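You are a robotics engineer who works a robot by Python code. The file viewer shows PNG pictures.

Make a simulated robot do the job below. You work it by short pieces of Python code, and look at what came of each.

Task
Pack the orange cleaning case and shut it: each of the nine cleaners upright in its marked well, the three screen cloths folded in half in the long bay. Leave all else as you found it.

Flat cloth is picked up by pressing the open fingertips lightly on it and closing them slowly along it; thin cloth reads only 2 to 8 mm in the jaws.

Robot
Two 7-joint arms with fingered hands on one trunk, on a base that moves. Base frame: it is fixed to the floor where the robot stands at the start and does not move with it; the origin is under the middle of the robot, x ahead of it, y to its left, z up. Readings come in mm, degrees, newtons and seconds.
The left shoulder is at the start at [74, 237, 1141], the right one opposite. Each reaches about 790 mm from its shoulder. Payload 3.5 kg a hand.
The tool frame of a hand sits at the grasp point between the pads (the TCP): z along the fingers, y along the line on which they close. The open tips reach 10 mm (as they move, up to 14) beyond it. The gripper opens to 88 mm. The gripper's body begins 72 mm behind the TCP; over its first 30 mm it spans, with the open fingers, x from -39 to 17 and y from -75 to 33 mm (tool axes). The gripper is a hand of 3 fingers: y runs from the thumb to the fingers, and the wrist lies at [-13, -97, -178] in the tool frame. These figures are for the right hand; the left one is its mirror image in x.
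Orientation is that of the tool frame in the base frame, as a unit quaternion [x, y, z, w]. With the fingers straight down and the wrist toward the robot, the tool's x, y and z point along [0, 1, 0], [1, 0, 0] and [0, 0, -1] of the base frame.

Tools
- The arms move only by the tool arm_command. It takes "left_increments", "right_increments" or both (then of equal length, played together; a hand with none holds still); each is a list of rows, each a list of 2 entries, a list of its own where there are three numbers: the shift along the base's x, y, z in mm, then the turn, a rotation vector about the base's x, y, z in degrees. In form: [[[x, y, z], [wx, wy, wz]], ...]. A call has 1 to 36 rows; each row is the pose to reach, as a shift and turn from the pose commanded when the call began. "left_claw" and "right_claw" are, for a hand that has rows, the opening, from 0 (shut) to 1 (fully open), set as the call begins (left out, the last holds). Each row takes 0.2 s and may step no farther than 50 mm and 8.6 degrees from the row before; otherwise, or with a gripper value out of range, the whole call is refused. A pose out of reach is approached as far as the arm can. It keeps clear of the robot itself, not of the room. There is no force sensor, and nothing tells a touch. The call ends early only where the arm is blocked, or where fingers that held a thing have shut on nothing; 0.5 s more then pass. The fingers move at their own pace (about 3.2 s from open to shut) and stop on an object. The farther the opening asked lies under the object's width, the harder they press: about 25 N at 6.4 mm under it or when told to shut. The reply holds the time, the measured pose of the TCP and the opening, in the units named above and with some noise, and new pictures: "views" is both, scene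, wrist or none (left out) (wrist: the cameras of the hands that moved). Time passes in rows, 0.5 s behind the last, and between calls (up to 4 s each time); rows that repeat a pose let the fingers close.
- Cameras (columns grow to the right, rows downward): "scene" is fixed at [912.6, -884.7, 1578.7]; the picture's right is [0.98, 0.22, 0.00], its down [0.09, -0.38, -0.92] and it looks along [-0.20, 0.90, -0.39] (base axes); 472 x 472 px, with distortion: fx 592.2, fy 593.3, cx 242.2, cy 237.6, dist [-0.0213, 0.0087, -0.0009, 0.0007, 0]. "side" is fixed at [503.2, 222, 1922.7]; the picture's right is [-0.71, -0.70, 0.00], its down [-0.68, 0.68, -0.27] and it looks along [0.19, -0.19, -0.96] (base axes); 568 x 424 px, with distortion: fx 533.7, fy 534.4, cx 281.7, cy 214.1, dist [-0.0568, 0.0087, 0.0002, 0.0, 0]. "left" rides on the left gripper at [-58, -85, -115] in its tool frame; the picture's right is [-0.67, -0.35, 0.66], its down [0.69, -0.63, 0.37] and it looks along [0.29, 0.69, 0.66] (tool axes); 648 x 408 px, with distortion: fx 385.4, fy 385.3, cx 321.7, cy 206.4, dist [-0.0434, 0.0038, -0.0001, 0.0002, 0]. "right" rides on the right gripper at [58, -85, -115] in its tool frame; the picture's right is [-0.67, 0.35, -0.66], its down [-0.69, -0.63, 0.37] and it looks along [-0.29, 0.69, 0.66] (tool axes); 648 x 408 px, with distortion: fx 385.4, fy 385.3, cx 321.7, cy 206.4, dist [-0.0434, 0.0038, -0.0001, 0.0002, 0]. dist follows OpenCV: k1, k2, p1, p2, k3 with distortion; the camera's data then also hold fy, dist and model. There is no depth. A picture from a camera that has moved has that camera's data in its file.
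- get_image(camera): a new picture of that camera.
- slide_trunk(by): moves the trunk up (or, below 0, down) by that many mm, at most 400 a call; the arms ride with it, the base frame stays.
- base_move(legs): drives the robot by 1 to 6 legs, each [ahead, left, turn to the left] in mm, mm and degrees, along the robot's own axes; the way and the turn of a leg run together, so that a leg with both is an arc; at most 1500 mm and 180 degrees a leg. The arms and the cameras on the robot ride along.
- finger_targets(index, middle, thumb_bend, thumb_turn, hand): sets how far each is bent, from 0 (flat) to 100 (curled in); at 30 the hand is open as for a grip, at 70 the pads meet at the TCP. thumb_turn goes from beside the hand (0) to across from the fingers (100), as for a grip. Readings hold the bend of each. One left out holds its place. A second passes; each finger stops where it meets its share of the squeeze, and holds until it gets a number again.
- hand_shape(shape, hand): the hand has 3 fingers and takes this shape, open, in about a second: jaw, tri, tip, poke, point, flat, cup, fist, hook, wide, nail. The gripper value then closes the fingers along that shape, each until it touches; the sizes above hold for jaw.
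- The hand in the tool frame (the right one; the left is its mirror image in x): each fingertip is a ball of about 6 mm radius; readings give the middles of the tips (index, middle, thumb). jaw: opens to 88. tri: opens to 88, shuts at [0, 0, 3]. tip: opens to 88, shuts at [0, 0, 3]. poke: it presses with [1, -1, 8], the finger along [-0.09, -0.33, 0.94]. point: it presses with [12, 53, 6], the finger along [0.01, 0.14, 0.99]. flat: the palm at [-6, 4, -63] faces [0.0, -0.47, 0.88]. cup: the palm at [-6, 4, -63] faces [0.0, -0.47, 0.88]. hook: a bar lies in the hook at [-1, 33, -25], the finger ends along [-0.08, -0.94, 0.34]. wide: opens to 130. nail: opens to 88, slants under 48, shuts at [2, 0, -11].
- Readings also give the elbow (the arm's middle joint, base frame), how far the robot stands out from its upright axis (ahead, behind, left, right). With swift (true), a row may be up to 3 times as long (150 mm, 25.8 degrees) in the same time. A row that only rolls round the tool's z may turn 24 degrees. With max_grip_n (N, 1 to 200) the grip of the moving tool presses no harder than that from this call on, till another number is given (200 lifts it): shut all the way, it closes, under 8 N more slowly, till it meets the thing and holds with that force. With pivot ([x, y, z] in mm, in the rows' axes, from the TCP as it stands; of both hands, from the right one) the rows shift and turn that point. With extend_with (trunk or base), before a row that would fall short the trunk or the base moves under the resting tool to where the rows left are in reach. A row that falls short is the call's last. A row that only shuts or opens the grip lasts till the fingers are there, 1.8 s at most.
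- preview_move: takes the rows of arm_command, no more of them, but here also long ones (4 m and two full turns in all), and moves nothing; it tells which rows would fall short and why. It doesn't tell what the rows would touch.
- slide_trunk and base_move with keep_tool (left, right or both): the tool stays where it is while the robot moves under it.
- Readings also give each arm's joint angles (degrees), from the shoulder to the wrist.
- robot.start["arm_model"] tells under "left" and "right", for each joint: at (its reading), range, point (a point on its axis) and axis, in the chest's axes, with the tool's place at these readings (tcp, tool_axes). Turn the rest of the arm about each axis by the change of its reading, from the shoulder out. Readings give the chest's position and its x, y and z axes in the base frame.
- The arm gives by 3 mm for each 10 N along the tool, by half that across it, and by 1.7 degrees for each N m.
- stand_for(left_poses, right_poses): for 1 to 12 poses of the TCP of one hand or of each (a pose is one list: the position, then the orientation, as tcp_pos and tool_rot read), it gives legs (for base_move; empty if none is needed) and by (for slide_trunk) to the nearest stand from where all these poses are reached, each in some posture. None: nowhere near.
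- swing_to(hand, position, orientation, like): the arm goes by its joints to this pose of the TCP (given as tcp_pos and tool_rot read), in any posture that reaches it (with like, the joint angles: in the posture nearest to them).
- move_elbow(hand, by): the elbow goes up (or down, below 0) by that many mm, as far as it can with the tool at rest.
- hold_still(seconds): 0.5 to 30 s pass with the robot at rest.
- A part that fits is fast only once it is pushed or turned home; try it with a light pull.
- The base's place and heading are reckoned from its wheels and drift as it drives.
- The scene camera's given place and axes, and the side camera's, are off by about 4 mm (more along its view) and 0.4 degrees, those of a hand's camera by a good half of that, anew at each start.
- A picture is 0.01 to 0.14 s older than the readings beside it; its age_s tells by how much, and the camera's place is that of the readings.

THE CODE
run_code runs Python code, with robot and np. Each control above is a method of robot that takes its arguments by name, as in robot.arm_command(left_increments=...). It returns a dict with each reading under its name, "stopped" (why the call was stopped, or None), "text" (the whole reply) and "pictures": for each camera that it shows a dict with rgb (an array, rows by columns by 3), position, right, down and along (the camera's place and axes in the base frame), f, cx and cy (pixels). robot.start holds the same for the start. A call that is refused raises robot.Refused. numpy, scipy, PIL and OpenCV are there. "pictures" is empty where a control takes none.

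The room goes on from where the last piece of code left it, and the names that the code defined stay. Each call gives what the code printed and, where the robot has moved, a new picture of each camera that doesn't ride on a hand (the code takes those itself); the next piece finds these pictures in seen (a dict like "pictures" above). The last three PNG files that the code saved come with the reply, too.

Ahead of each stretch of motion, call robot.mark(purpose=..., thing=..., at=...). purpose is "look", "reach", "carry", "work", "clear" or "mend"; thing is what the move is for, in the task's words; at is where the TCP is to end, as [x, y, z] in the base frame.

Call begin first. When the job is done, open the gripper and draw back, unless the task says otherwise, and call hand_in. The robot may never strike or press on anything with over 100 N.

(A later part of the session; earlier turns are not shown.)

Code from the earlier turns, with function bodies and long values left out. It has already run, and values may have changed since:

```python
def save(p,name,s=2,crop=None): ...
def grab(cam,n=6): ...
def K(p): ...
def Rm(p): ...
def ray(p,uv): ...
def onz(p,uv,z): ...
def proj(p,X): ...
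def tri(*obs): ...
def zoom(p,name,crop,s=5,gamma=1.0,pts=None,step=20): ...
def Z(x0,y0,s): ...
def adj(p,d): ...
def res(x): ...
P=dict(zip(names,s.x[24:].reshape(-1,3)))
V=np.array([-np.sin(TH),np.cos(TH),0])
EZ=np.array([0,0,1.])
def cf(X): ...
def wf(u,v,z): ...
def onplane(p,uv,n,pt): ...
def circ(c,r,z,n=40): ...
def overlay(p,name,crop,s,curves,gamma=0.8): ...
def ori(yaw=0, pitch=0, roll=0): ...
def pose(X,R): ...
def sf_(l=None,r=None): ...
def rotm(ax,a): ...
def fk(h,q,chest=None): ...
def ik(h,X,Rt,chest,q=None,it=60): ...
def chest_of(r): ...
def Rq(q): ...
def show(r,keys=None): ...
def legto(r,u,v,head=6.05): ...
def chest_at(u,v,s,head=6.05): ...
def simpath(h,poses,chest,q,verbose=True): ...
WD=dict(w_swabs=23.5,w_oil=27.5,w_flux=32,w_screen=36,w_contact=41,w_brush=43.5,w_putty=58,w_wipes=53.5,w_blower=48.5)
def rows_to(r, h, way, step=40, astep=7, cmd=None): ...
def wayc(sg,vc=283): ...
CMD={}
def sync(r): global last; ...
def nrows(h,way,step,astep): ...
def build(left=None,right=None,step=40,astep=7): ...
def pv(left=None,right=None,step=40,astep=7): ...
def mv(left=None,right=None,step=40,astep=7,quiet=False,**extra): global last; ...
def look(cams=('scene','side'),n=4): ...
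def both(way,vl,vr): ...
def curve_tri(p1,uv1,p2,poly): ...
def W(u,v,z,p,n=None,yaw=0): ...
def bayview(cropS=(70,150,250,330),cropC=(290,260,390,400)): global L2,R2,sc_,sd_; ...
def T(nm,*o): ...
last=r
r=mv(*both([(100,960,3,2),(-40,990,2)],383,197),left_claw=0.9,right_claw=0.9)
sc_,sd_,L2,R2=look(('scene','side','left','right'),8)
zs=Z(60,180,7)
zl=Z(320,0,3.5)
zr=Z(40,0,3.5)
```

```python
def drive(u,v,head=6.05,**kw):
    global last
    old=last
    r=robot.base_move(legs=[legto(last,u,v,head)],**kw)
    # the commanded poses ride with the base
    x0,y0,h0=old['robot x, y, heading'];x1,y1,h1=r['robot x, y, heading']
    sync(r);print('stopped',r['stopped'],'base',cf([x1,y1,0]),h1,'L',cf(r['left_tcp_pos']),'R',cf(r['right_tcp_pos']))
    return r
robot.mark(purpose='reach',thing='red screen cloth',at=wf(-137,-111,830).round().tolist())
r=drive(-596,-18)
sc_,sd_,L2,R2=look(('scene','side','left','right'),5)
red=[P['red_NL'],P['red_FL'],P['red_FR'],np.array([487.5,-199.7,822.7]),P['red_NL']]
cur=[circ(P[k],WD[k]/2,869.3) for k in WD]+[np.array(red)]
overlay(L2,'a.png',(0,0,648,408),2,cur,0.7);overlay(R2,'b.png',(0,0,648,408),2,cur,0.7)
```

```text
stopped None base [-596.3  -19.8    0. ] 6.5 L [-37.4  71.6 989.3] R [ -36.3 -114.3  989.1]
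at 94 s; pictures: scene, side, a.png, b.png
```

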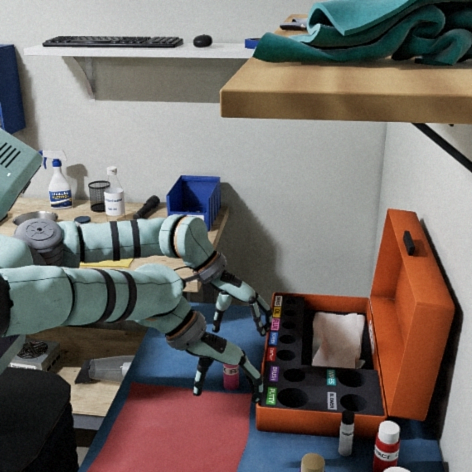

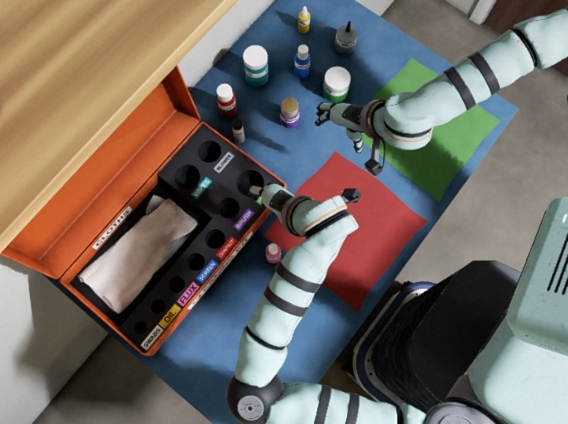

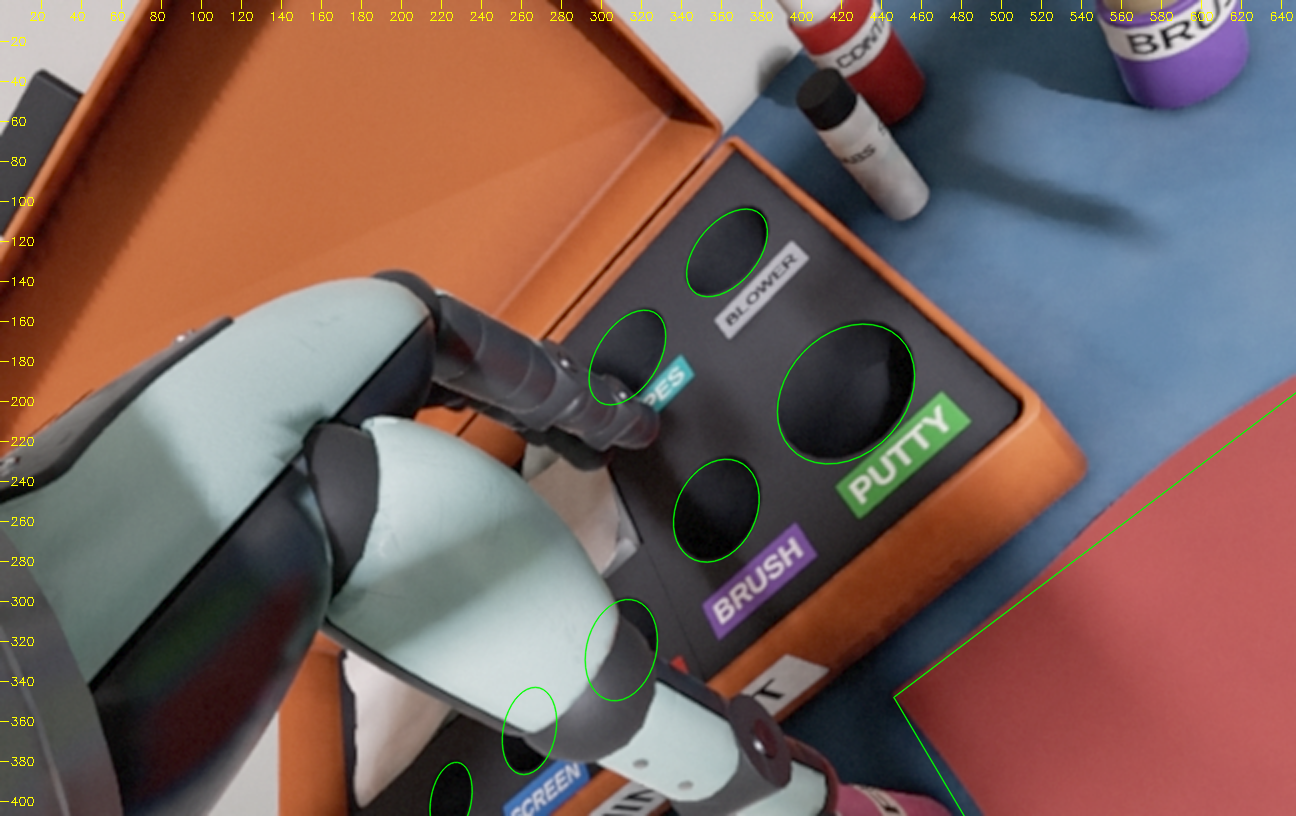

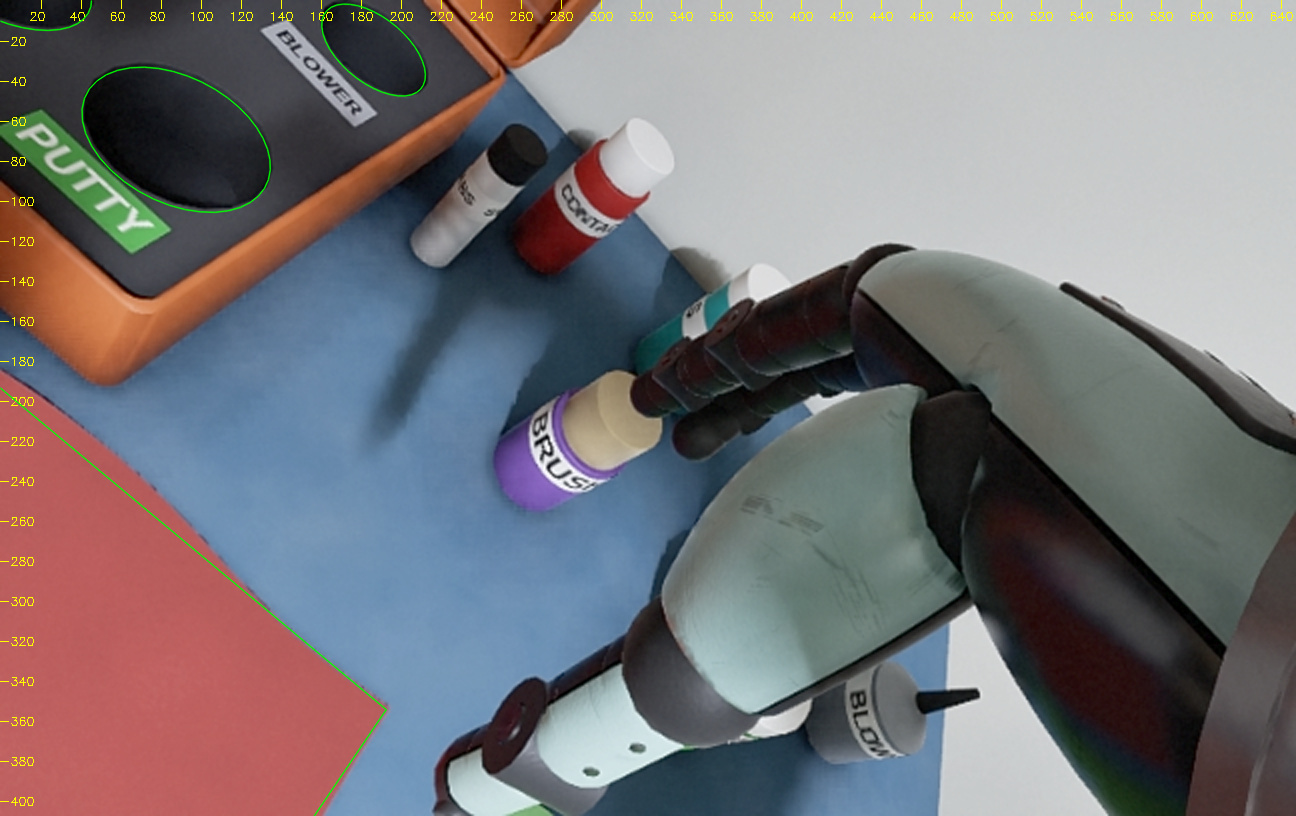

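```python
V1=(L2,R2)
def pinch_down(L,R,yaw,claw=0.8,zc=830.6,press=3.8):
    Lw=[W(L[0]-4,L[1],900,0,yaw=yaw),W(*L,850,0,2,yaw=yaw),W(*L,838,0,1,yaw=yaw)]
    Rw=[W(R[0]-4,R[1],900,0,yaw=yaw),W(*R,850,0,2,yaw=yaw),W(*R,838,0,1,yaw=yaw)]
    pv(Lw,Rw)
    r=mv(Lw,Rw,left_claw=claw,right_claw=claw)
    ol=r['left_tcp_pos'][2]-838;orr=r['right_tcp_pos'][2]-838
    r=mv([W(*L,zc-press-ol,0,2,yaw=yaw)],[W(*R,zc-press-orr,0,2,yaw=yaw)])
    return r
def hold(n=1,**kw): return mv([(*CMD['left'],n)],[(*CMD['right'],n)],**kw)
def wrists(r,name='d.png',g=0.85):
    im=np.concatenate([r['pictures']['left']['rgb'],r['pictures']['right']['rgb']],1);save(((im/255.)**g*255).astype(np.uint8),name,1.15)
r=pinch_down((-134,74),(-136.5,-112),-1)
robot.mark(purpose='work',thing='red screen cloth',at=wf(-136.5,-112,830).round().tolist())
r=hold(1,left_claw=0.4,right_claw=0.4,views='wrist');wrists(r)
```

```text
every row is in reach
left t 95.9 at [-134.9   74.9  837.7] err [-0.9  0.8 -0.3] rot [-0.1 -0.2 -0.1] w 69.8 tips [[-4.1, 37.3, 6.5], [9.5, 38.1, 4.0], [0.3, -32.1, 3.3]] q [  71.   49.  -57.  133.   82. -124.  128.]
right t 95.9 at [-137.3 -110.6  838.6] err [-1.   1.3  0.6] rot [-0.4 -0.1 -0.1] w 72.2 tips [[5.0, 40.5, 4.9], [-10.9, 41.3, 4.0], [-0.5, -42.1, 3.0]] q [ 130.   49. -121.  133. -150.   74.  -74.]
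left t 96.8 at [-134.8   75.   830.1] err [-0.9  0.9  3. ] rot [-0.1 -0.5 -0.1] w 72.2 tips [[-5.3, 40.7, 4.3], [9.3, 41.5, 3.6], [-0.4, -40.1, 3.0]] q [  70.   49.  -58.  132.   79. -123.  127.]
right t 96.8 at [-136.9 -111.1  829.7] err [-0.5  0.9  3.5] rot [-0.3 -0.3 -0.1] w 71.8 tips [[5.2, 40.4, 3.4], [-10.9, 41.3, 4.0], [0.2, -41.2, 3.3]] q [ 128.   48. -122.  132. -152.   74.  -73.]
!! stopped in row 1 (left hand): the held thing left the tool; the commanded pose is now the measured one []
left t 98.5 at [-133.6   74.9  830.9] err [0. 0. 0.] rot [0. 0. 0.] w 42.1 tips [[-5.2, 29.3, 4.0], [9.4, 24.4, 4.1], [-0.7, -29.4, 2.2]] q [  70.   49.  -58.  132.   80. -123.  127.]
right t 98.5 at [-135.4 -110.9  829. ] err [0. 0. 0.] rot [0. 0. 0.] w 19.1 tips [[4.8, 9.2, 1.7], [-8.6, 15.4, -0.1], [1.4, -2.5, -2.2]] q [ 128.   48. -122.  132. -152.   74.  -73.]
at 99 s; pictures: scene, side, d.png
```

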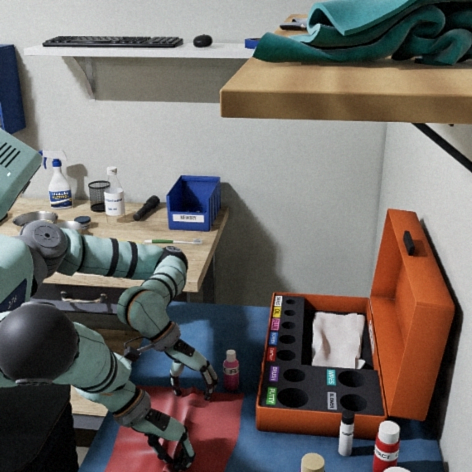

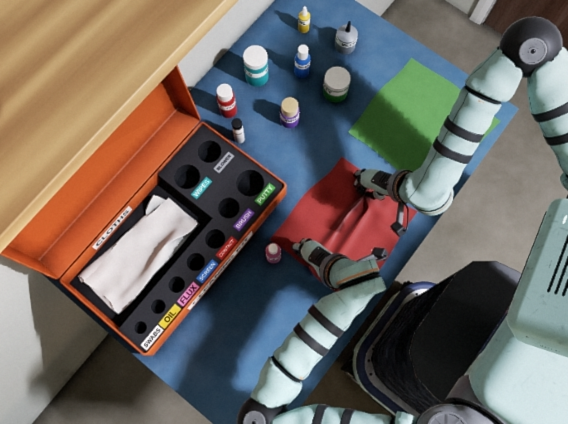

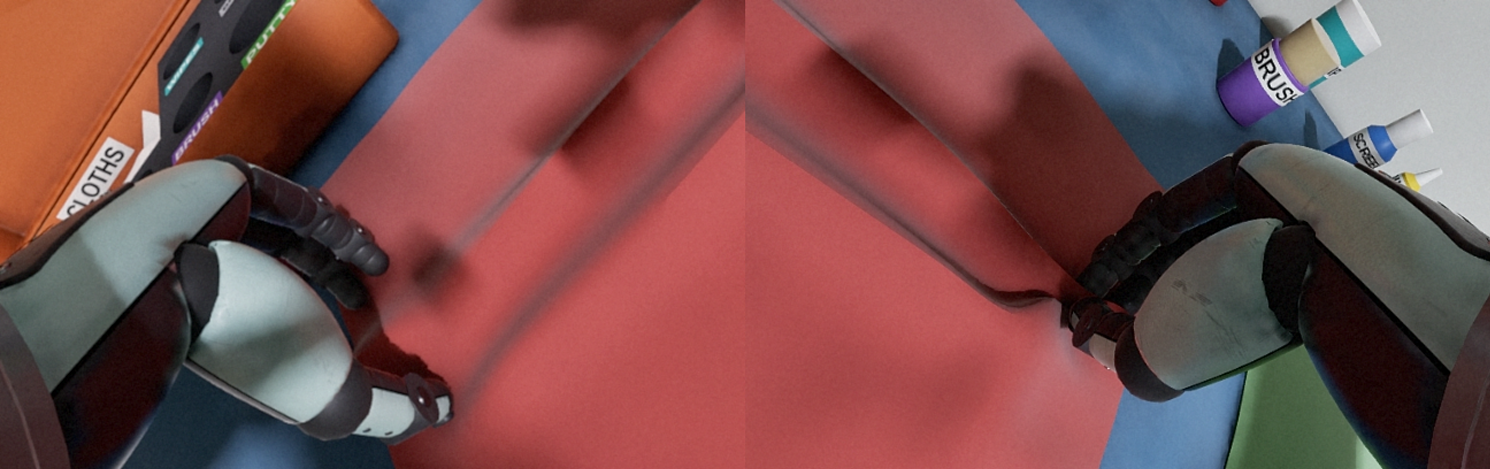

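```python
pl_,pr_=CMD['left'],CMD['right']
r=mv([(pl_[0]-EZ*3.2,pl_[1],1)],[(pr_[0]-EZ*2,pr_[1],1)],left_claw=0,right_claw=0,views='wrist');wrists(r)
```

```text
left t 100.2 at [-133.1   75.   830.9] err [0.5 0.2 3.2] rot [ 0.1 -0.2  0. ] w 28.9 tips [[-5.0, 19.1, 3.5], [9.3, 24.0, 3.9], [0.4, -24.3, 4.4]] q [  70.   49.  -58.  132.   79. -123.  127.]
right t 100.2 at [-135.3 -110.9  829.9] err [0.1 0.1 2.9] rot [ 0.1 -0.1  0. ] w 6.2 tips [[4.5, 5.6, 3.3], [-9.1, 9.7, 0.8], [0.0, -4.6, 1.1]] q [ 128.   48. -122.  132. -152.   74.  -73.]
at 100 s; pictures: scene, side, d.png
```

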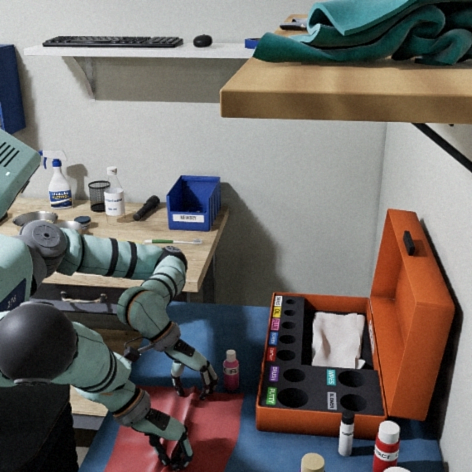

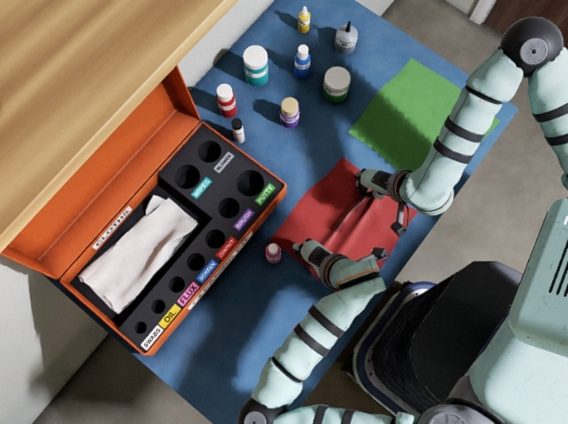

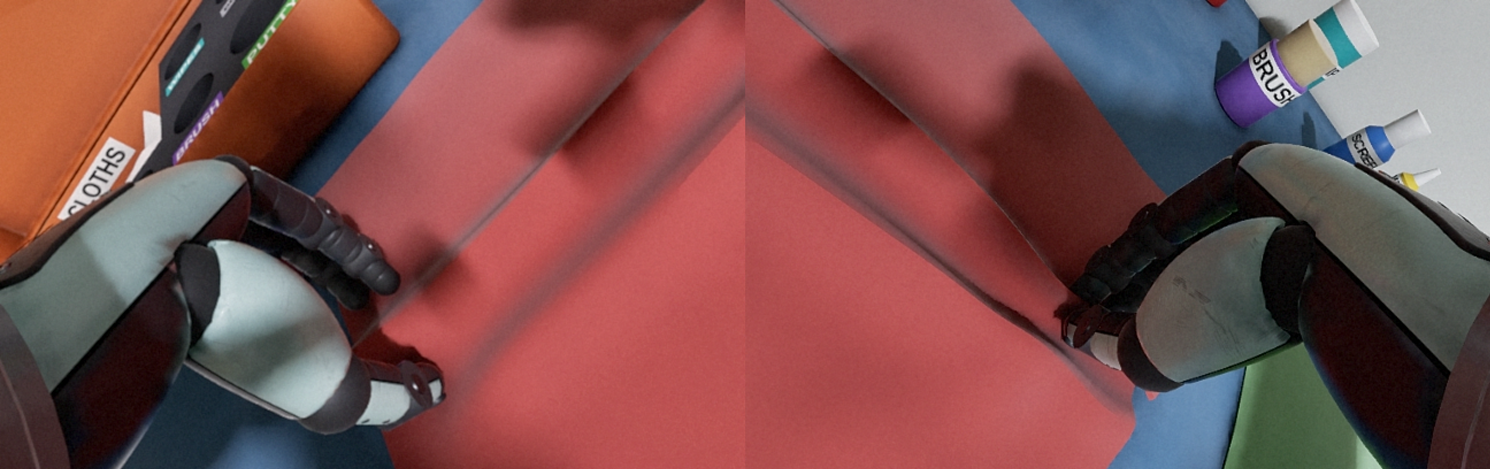

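```python
r=hold(5,left_claw=0,views='wrist');wrists(r)
```

```text
left t 101.7 at [-133.4   75.2  829.6] err [0.2 0.3 1.9] rot [-0.1 -0.1 -0. ] w 6.6 tips [[-4.4, 4.4, 1.7], [9.8, 7.2, 0.4], [-0.3, -7.0, 0.7]] q [  70.   49.  -58.  132.   79. -123.  127.]
right t 101.7 at [-135.1 -110.5  830.2] err [0.3 0.5 3.2] rot [ 0.3 -0.2  0. ] w 3.9 tips [[4.5, 5.6, 3.3], [-8.6, 10.2, 1.8], [0.0, -4.6, 1.1]] q [ 128.   48. -122.  132. -152.   74.  -73.]
at 102 s; pictures: scene, side, d.png
```

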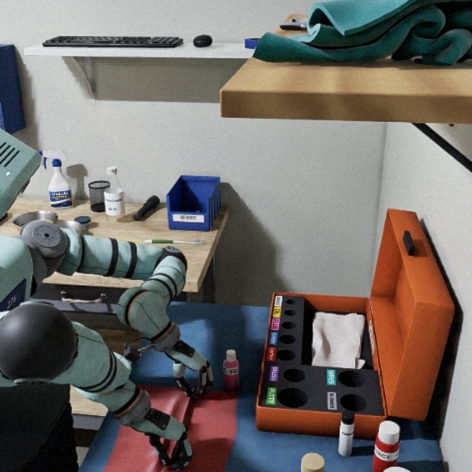

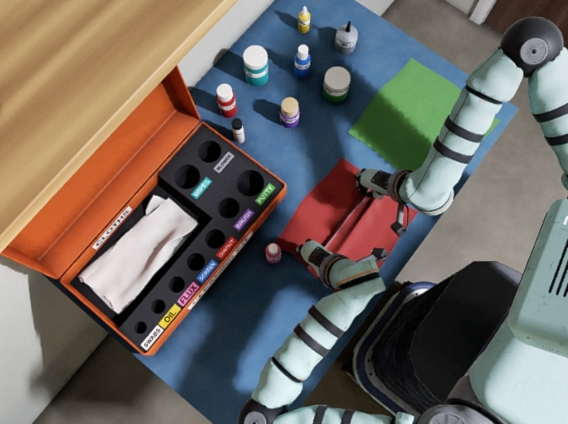

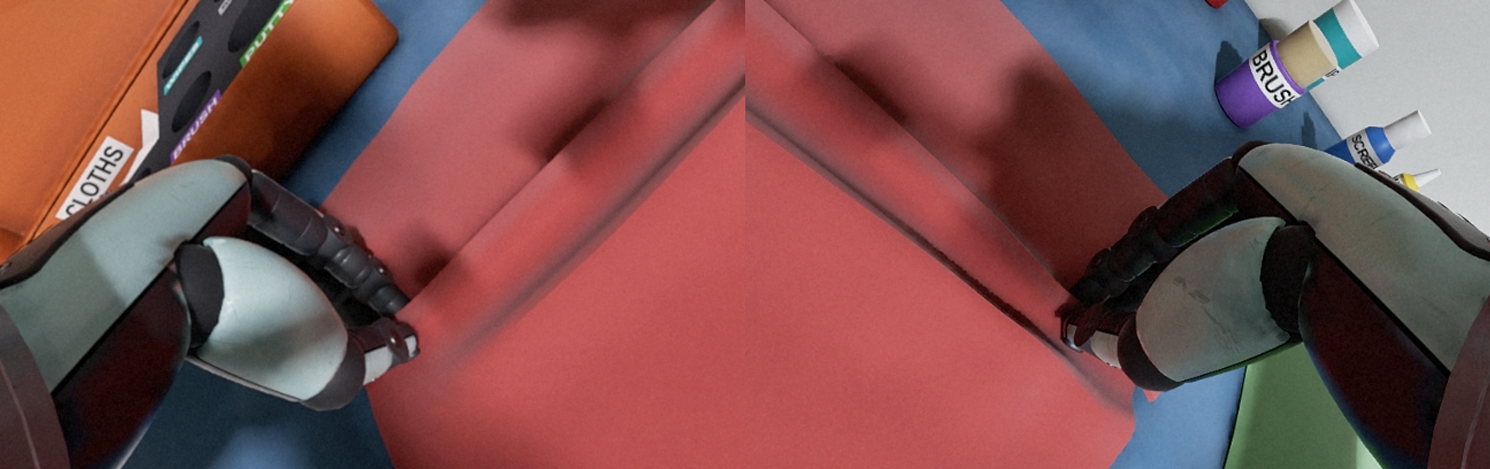

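```python
robot.mark(purpose='carry',thing='red screen cloth',at=wf(135,196,865).round().tolist())
r=mv([W(-133.5,75,855,0,2,yaw=-1),W(-128,74,1000,4,5)],[W(-135.5,-111,855,0,2,yaw=-1),W(-128,-112,1000,4,5)])
sc_,sd_,L2,R2=look(('scene','side','left','right'),5)
zoom(sc_,'a.png',(120,280,260,472),5,0.8)
im=np.concatenate([L2['rgb'],R2['rgb']],1);save(im,'c.png',1.15)
```

```text
left t 103.8 at [-127.1   74.6  998.7] err [ 0.8  0.7 -1.3] rot [0.3 0.3 0. ] w 0.0 tips [[-5.2, 2.2, 4.0], [7.6, 4.5, 2.1], [-0.7, -8.8, 2.2]] q [  98.   56.  -52.  131.  114. -132.  137.]
right t 103.8 at [-127.1 -111.5 1000.3] err [0.9 0.6 0.3] rot [ 0.1  0.1 -0. ] w 1.6 tips [[4.9, 3.8, 3.9], [-10.7, 9.6, 1.5], [0.1, -6.1, 3.1]] q [ 151.   63. -114.  132. -122.   74.  -99.]
at 105 s; pictures: scene, side, a.png, c.png
```

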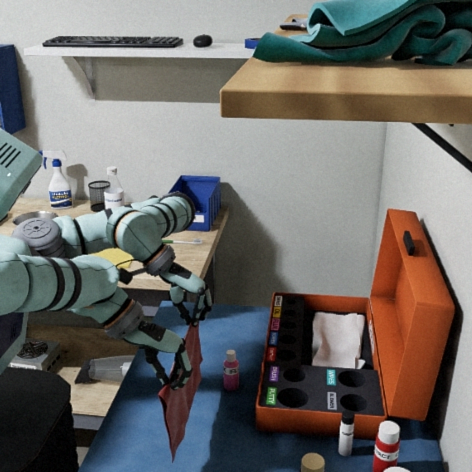

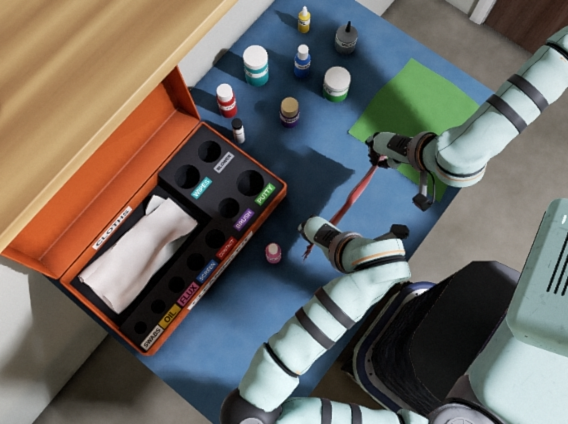

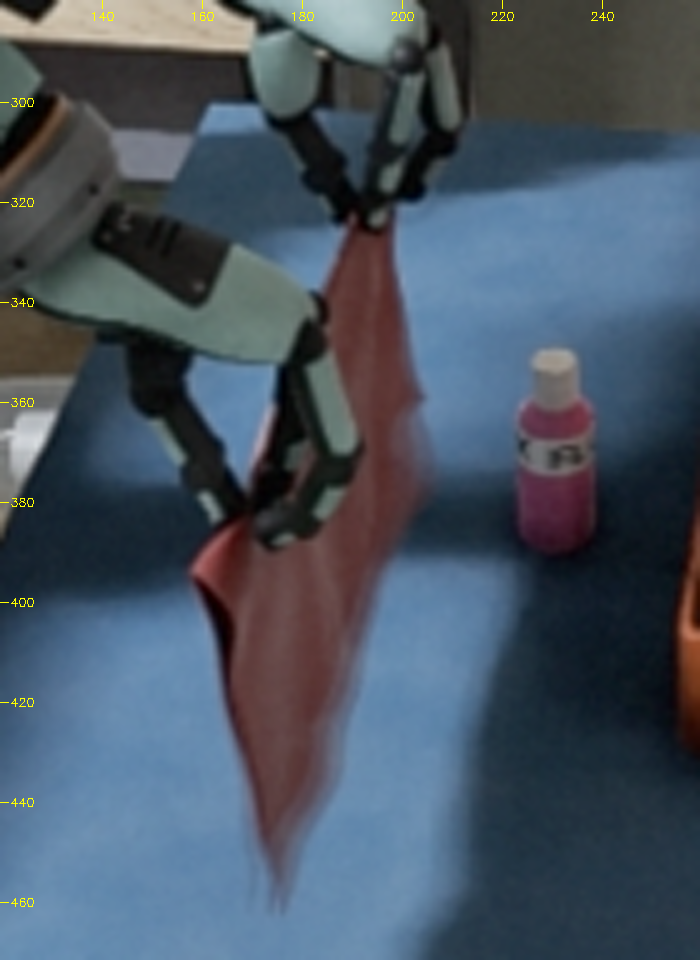

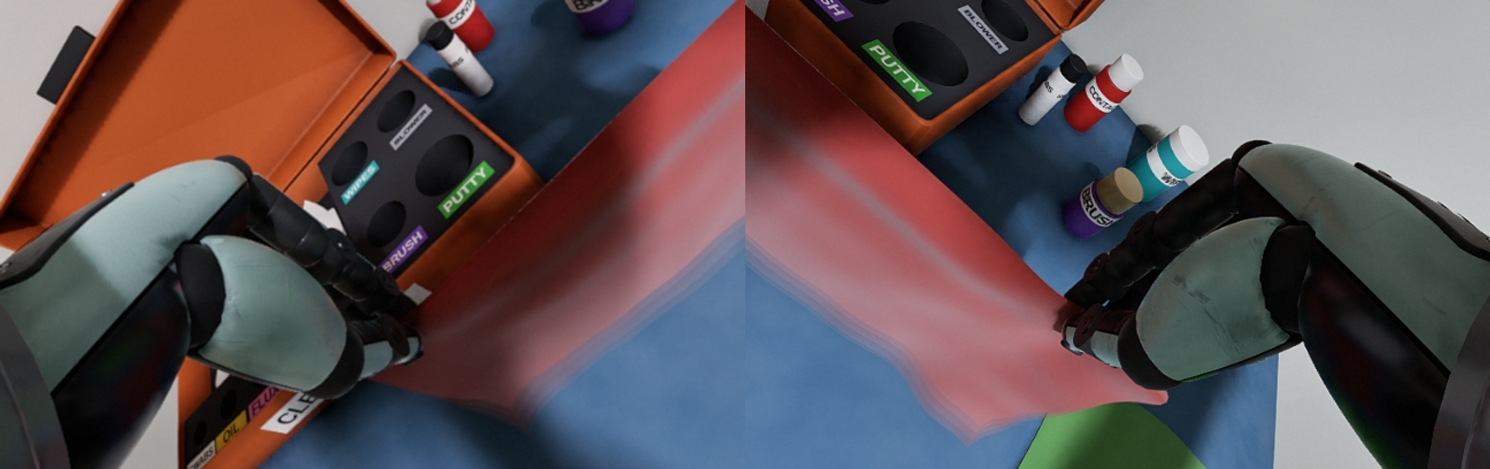

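```python
r=mv([W(-115,74,1045,8,2)],[W(-115,-112,1045,8,2)],quiet=True)
r=drive(-596,285)
sc_,sd_,L2,R2=look(('scene','side','left','right'),1)
sc_,sd_,L2,R2=look(('scene','side','left','right'),3)
zoom(sc_,'a.png',(170,220,270,370),7,0.7)
im=np.concatenate([L2['rgb'],R2['rgb']],1);save(im,'c.png',1.15)
```

```text
stopped None base [-593.3  285.3    0. ] 5.7 L [-109.4  376.1 1043.4] R [-111.7  190.  1045.1]
at 112 s; pictures: scene, side, a.png, c.png
```

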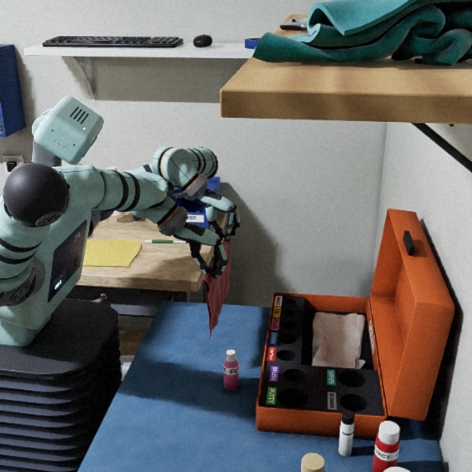

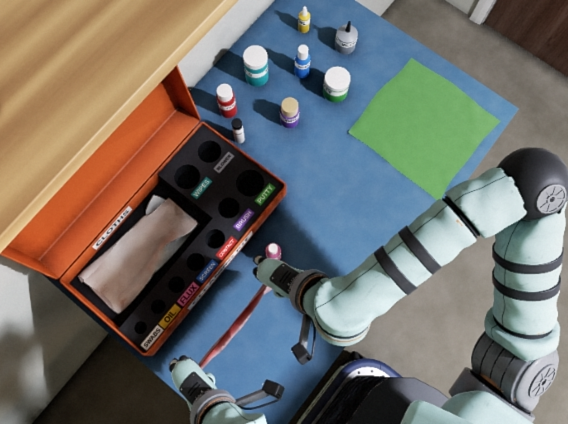

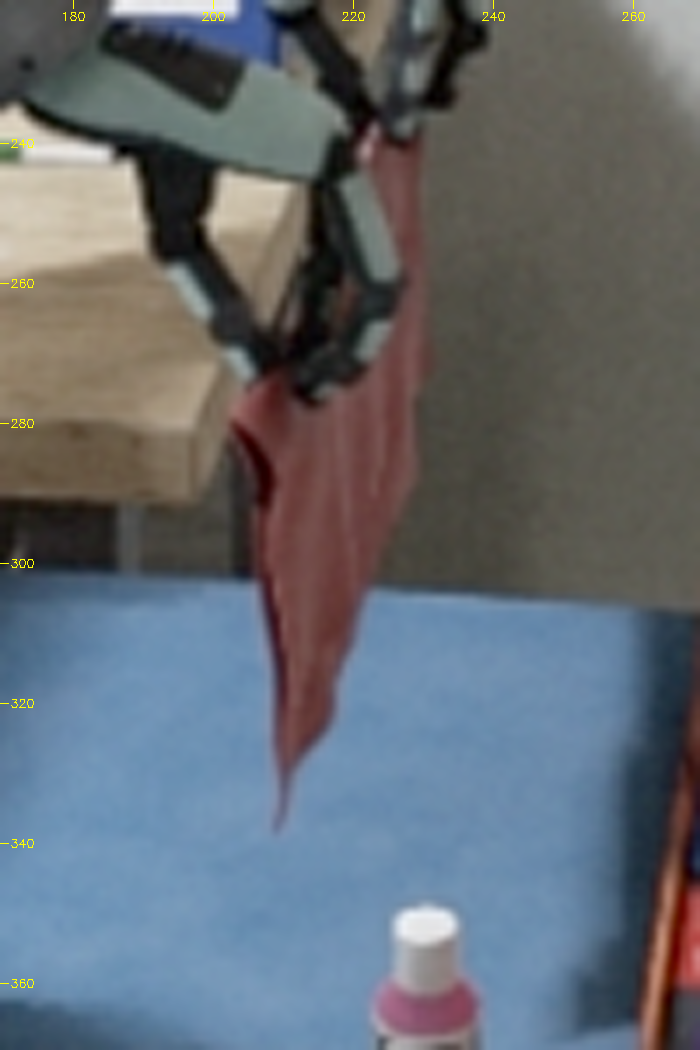

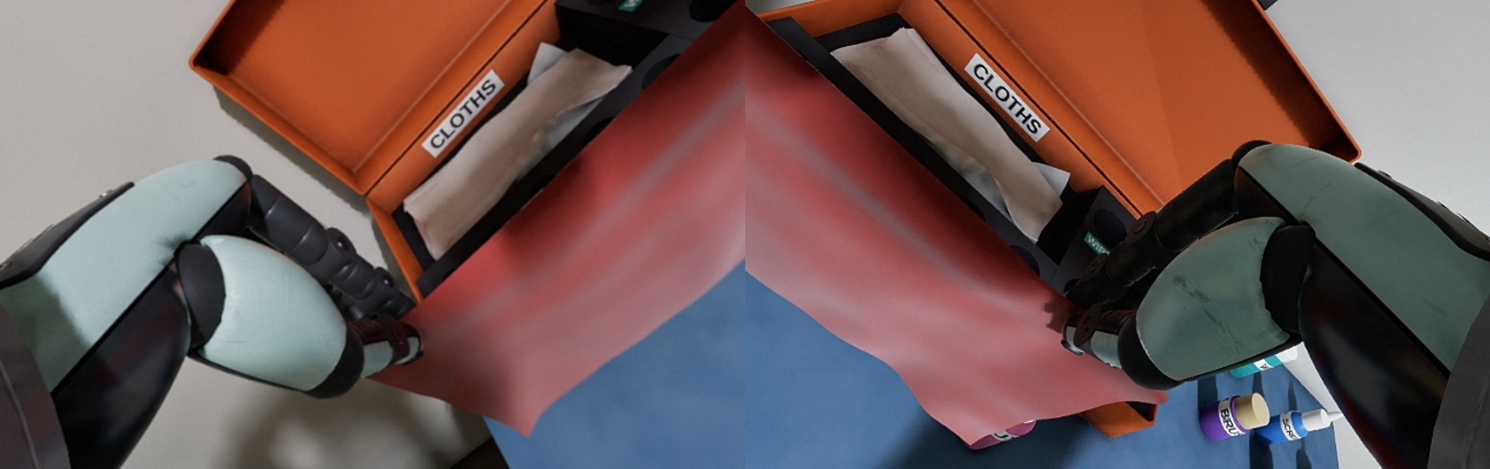

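```python
z7=Z(170,220,7);zw=Z(0,0,1.15)
T('near R',(sc_,z7(277,832)),(R2,(972/1.15-648-.5,447/1.15-.5)))
T('near L',(sc_,z7(415,482)),(L2,zw(529,438)))
print('farR',[cf(onplane(sc_,z7(*p),V,wf(0,168,0))) for p in [(292,765),(232,420)]],'farL',cf(onplane(sc_,z7(432,370),V,wf(0,405,0))))
zoom(sc_,'a.png',(195,260,245,345),12,0.6,step=10)
```

```text
near R [-113.6  155.4  911.1] [0.4, 0.4]
near L [-106.5  403.6  896.4] [0.9, 0.9]
farR [array([-110.5,  168. ,  926.6]), array([-125.3,  168. , 1039.7])] farL [-101.1  405.   939.1]
at 112 s; pictures: a.png
```

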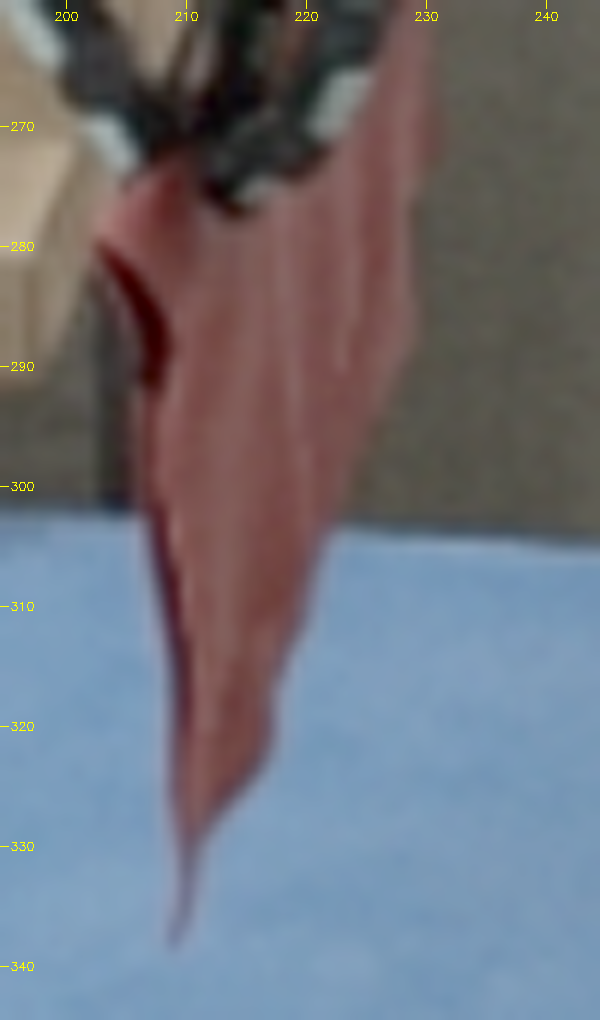

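```python
Lw=[W(120,386,1045,20),W(195,386,1025,25,2),W(220,386,1000,25,2),W(221,386,988,25,2),W(208,386,968,25,2),W(216,386,950,25,2)]
Rw=[W(120,200,1040,20),W(195,200,1015,25,2),W(220,200,988,25,2),W(221,200,975,25,2),W(211,200,962,25,2),W(217,200,952,25,2)]
pv(Lw,Rw,step=30)
r=mv(Lw,Rw,step=30)
bayview((50,160,230,340),(300,240,410,390))
```

```text
every row is in reach
left t 116.4 at [216.4 384.5 949.9] err [ 0.6 -1.4 -0.1] rot [-0.  -0.   0.2] w 0.0 tips [[-5.3, 3.4, 3.3], [8.4, 3.9, 1.4], [0.0, -6.6, 2.0]] q [ 90.  30. -47.  57.  43. -66.  68.]
right t 116.4 at [217.3 198.8 952.2] err [ 0.4 -1.2  0.2] rot [-0.  -0.2  0.1] w 1.6 tips [[4.9, 3.8, 3.9], [-10.7, 9.6, 1.5], [0.1, -6.1, 3.1]] q [ 116.   33. -109.   54. -133.   42. -112.]
at 117 s; pictures: scene, side, b.png, a.png, c.png
```

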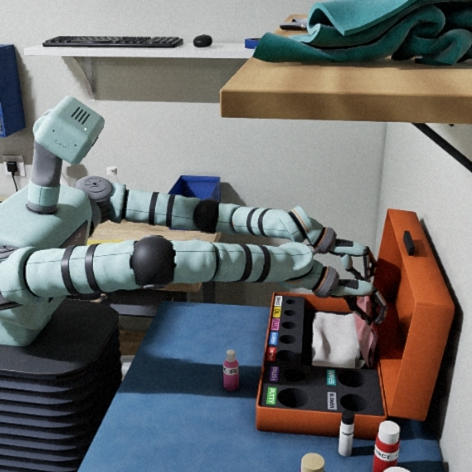

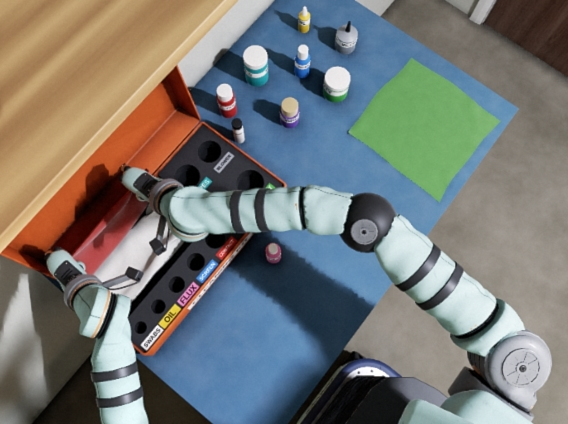

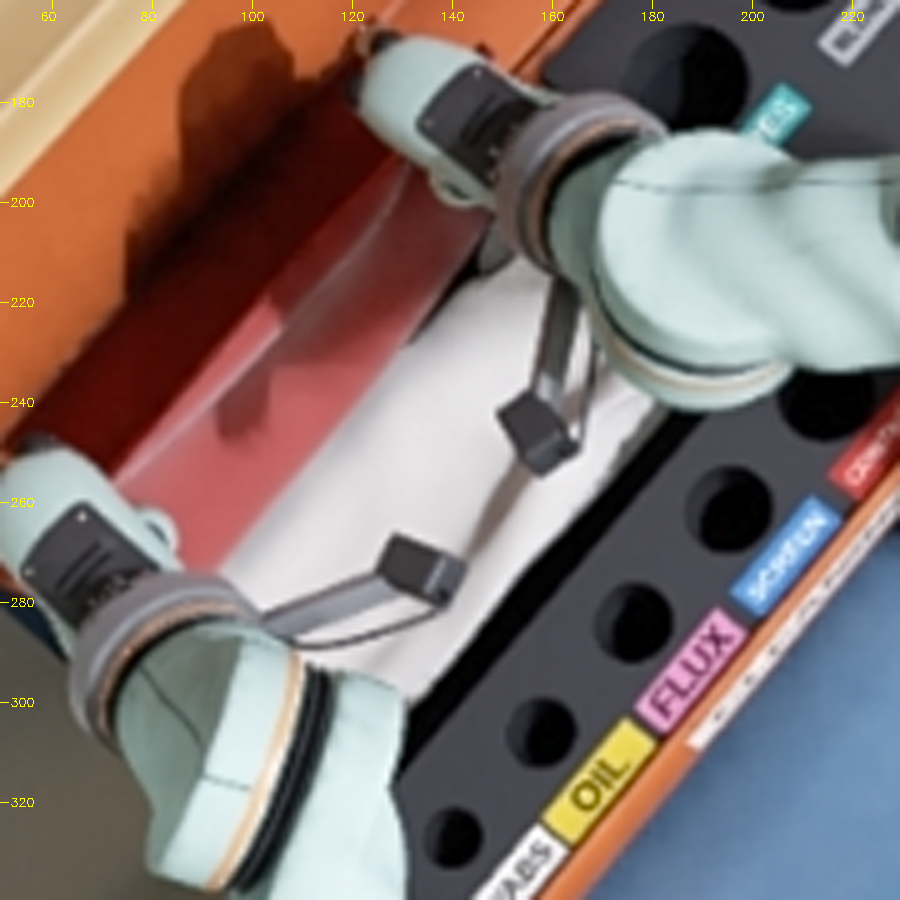

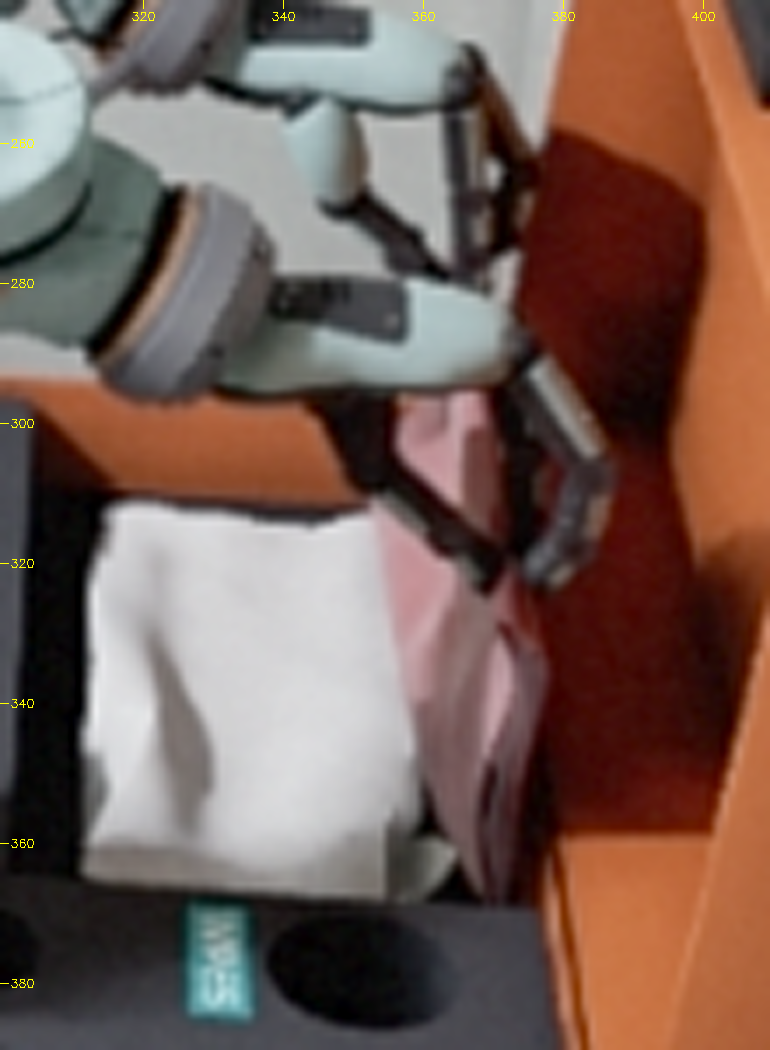

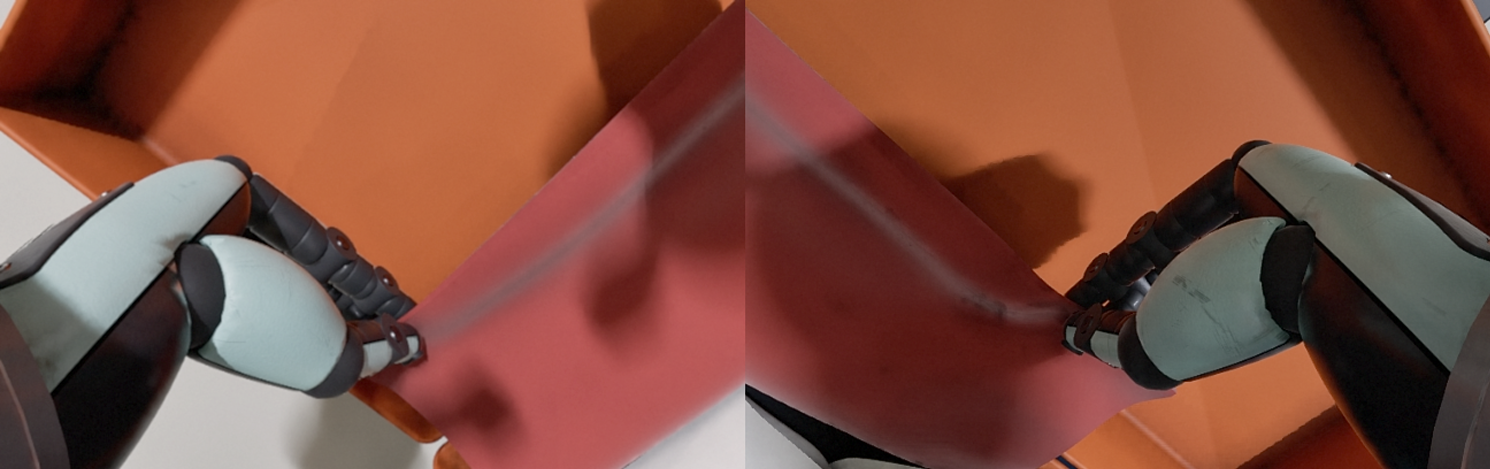

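```python
way=[(205,938,25,1),(178,912,25,2),(150,886,24,2),(128,869,22,2),(120,865,21,2)]
r=mv(*both(way,386,200))
bayview((50,160,230,340),(280,260,400,390))
```

```text
left t 119.0 at [120.  384.7 864.9] err [ 0.2 -1.3 -0.1] rot [-0.2  0.  -0.1] w 0.0 tips [[-5.3, 3.4, 3.3], [8.4, 3.9, 1.4], [0.0, -6.6, 2.0]] q [ 73.  37. -47.  87.  41. -82.  84.]
right t 119.0 at [119.2 198.7 865.2] err [-0.7 -1.3  0.2] rot [ 0.1  0.2 -0. ] w 1.6 tips [[4.9, 3.8, 3.9], [-10.7, 9.6, 1.5], [0.1, -6.1, 3.1]] q [ 116.   41. -113.   86. -157.   56.  -89.]
at 119 s; pictures: scene, side, b.png, a.png, c.png
```

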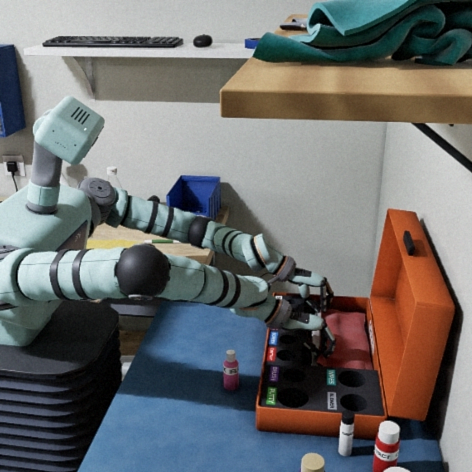

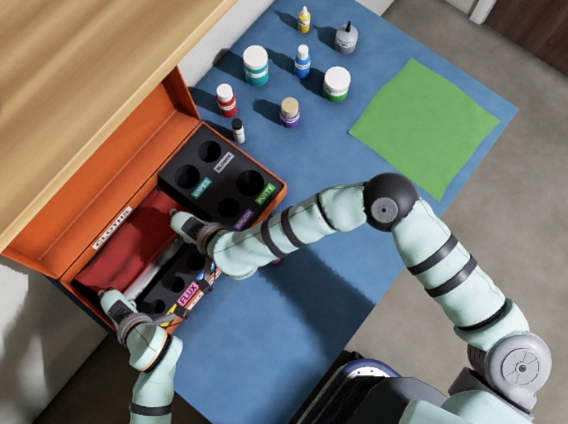

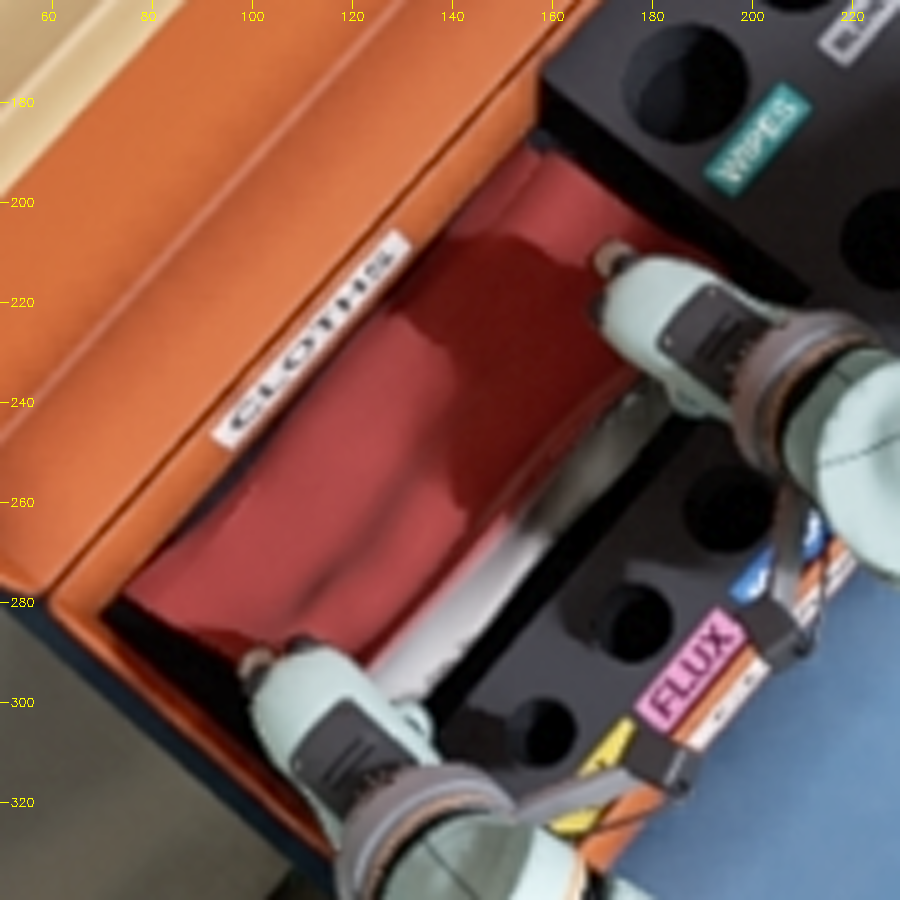

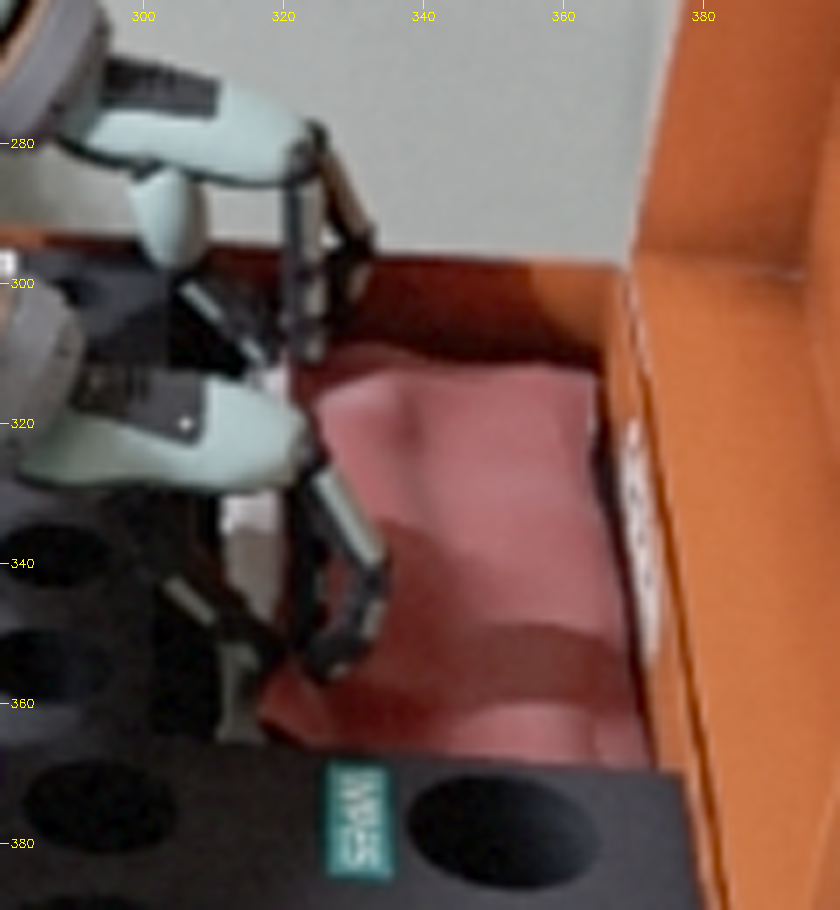

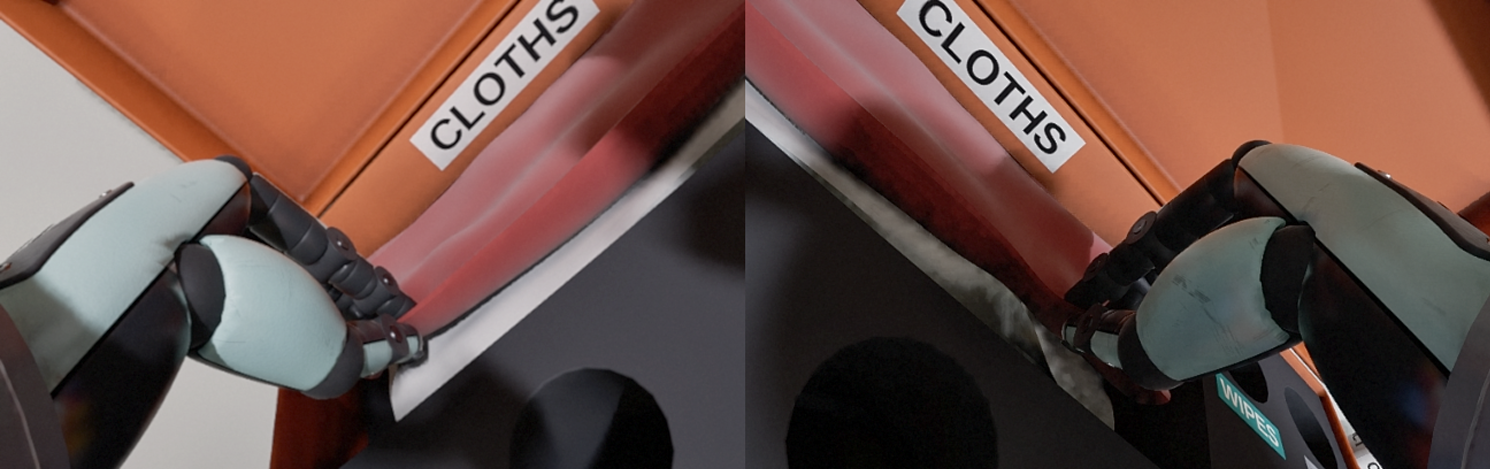

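```python
robot.mark(purpose='clear',thing='red screen cloth',at=wf(-60,196,990).round().tolist())
r=mv(*both([(120,868,21,3),(119,900,19,3)],386,200),left_claw=0.28,right_claw=0.28,quiet=True)
r=mv(*both([(90,960,12,2),(-60,990,2)],383,197),left_claw=0.72,right_claw=0.72)
sc_,sd_,L2,R2=look(('scene','side','left','right'),6)
zoom(sc_,'a.png',(290,290,390,380),9,0.7,step=10);zoom(sd_,'c.png',(60,180,210,320),7,0.7,step=10)
im=np.concatenate([L2['rgb'][:260,300:],R2['rgb'][:260,:348]],1);save(((im/255.)**0.7*255).astype(np.uint8),'b.png',2.2)
```

```text
left t 122.5 at [-60.4 382.6 990.3] err [-0.4 -0.4  0.3] rot [ 0.1 -0.2  0.3] w 65.9 tips [[-4.8, 37.7, 3.4], [9.5, 38.2, 3.7], [0.2, -38.0, 2.7]] q [  89.   50.  -44.  118.  106. -133.  122.]
right t 122.5 at [-61.7 195.8 990.4] err [-1.6 -1.4  0.4] rot [-0.  -0.2  0.4] w 64.4 tips [[5.4, 38.6, 3.5], [-8.6, 37.0, 4.3], [-0.3, -38.1, 2.7]] q [ 142.   59. -112.  118. -121.   70. -108.]
at 122 s; pictures: scene, side, a.png, c.png, b.png
```

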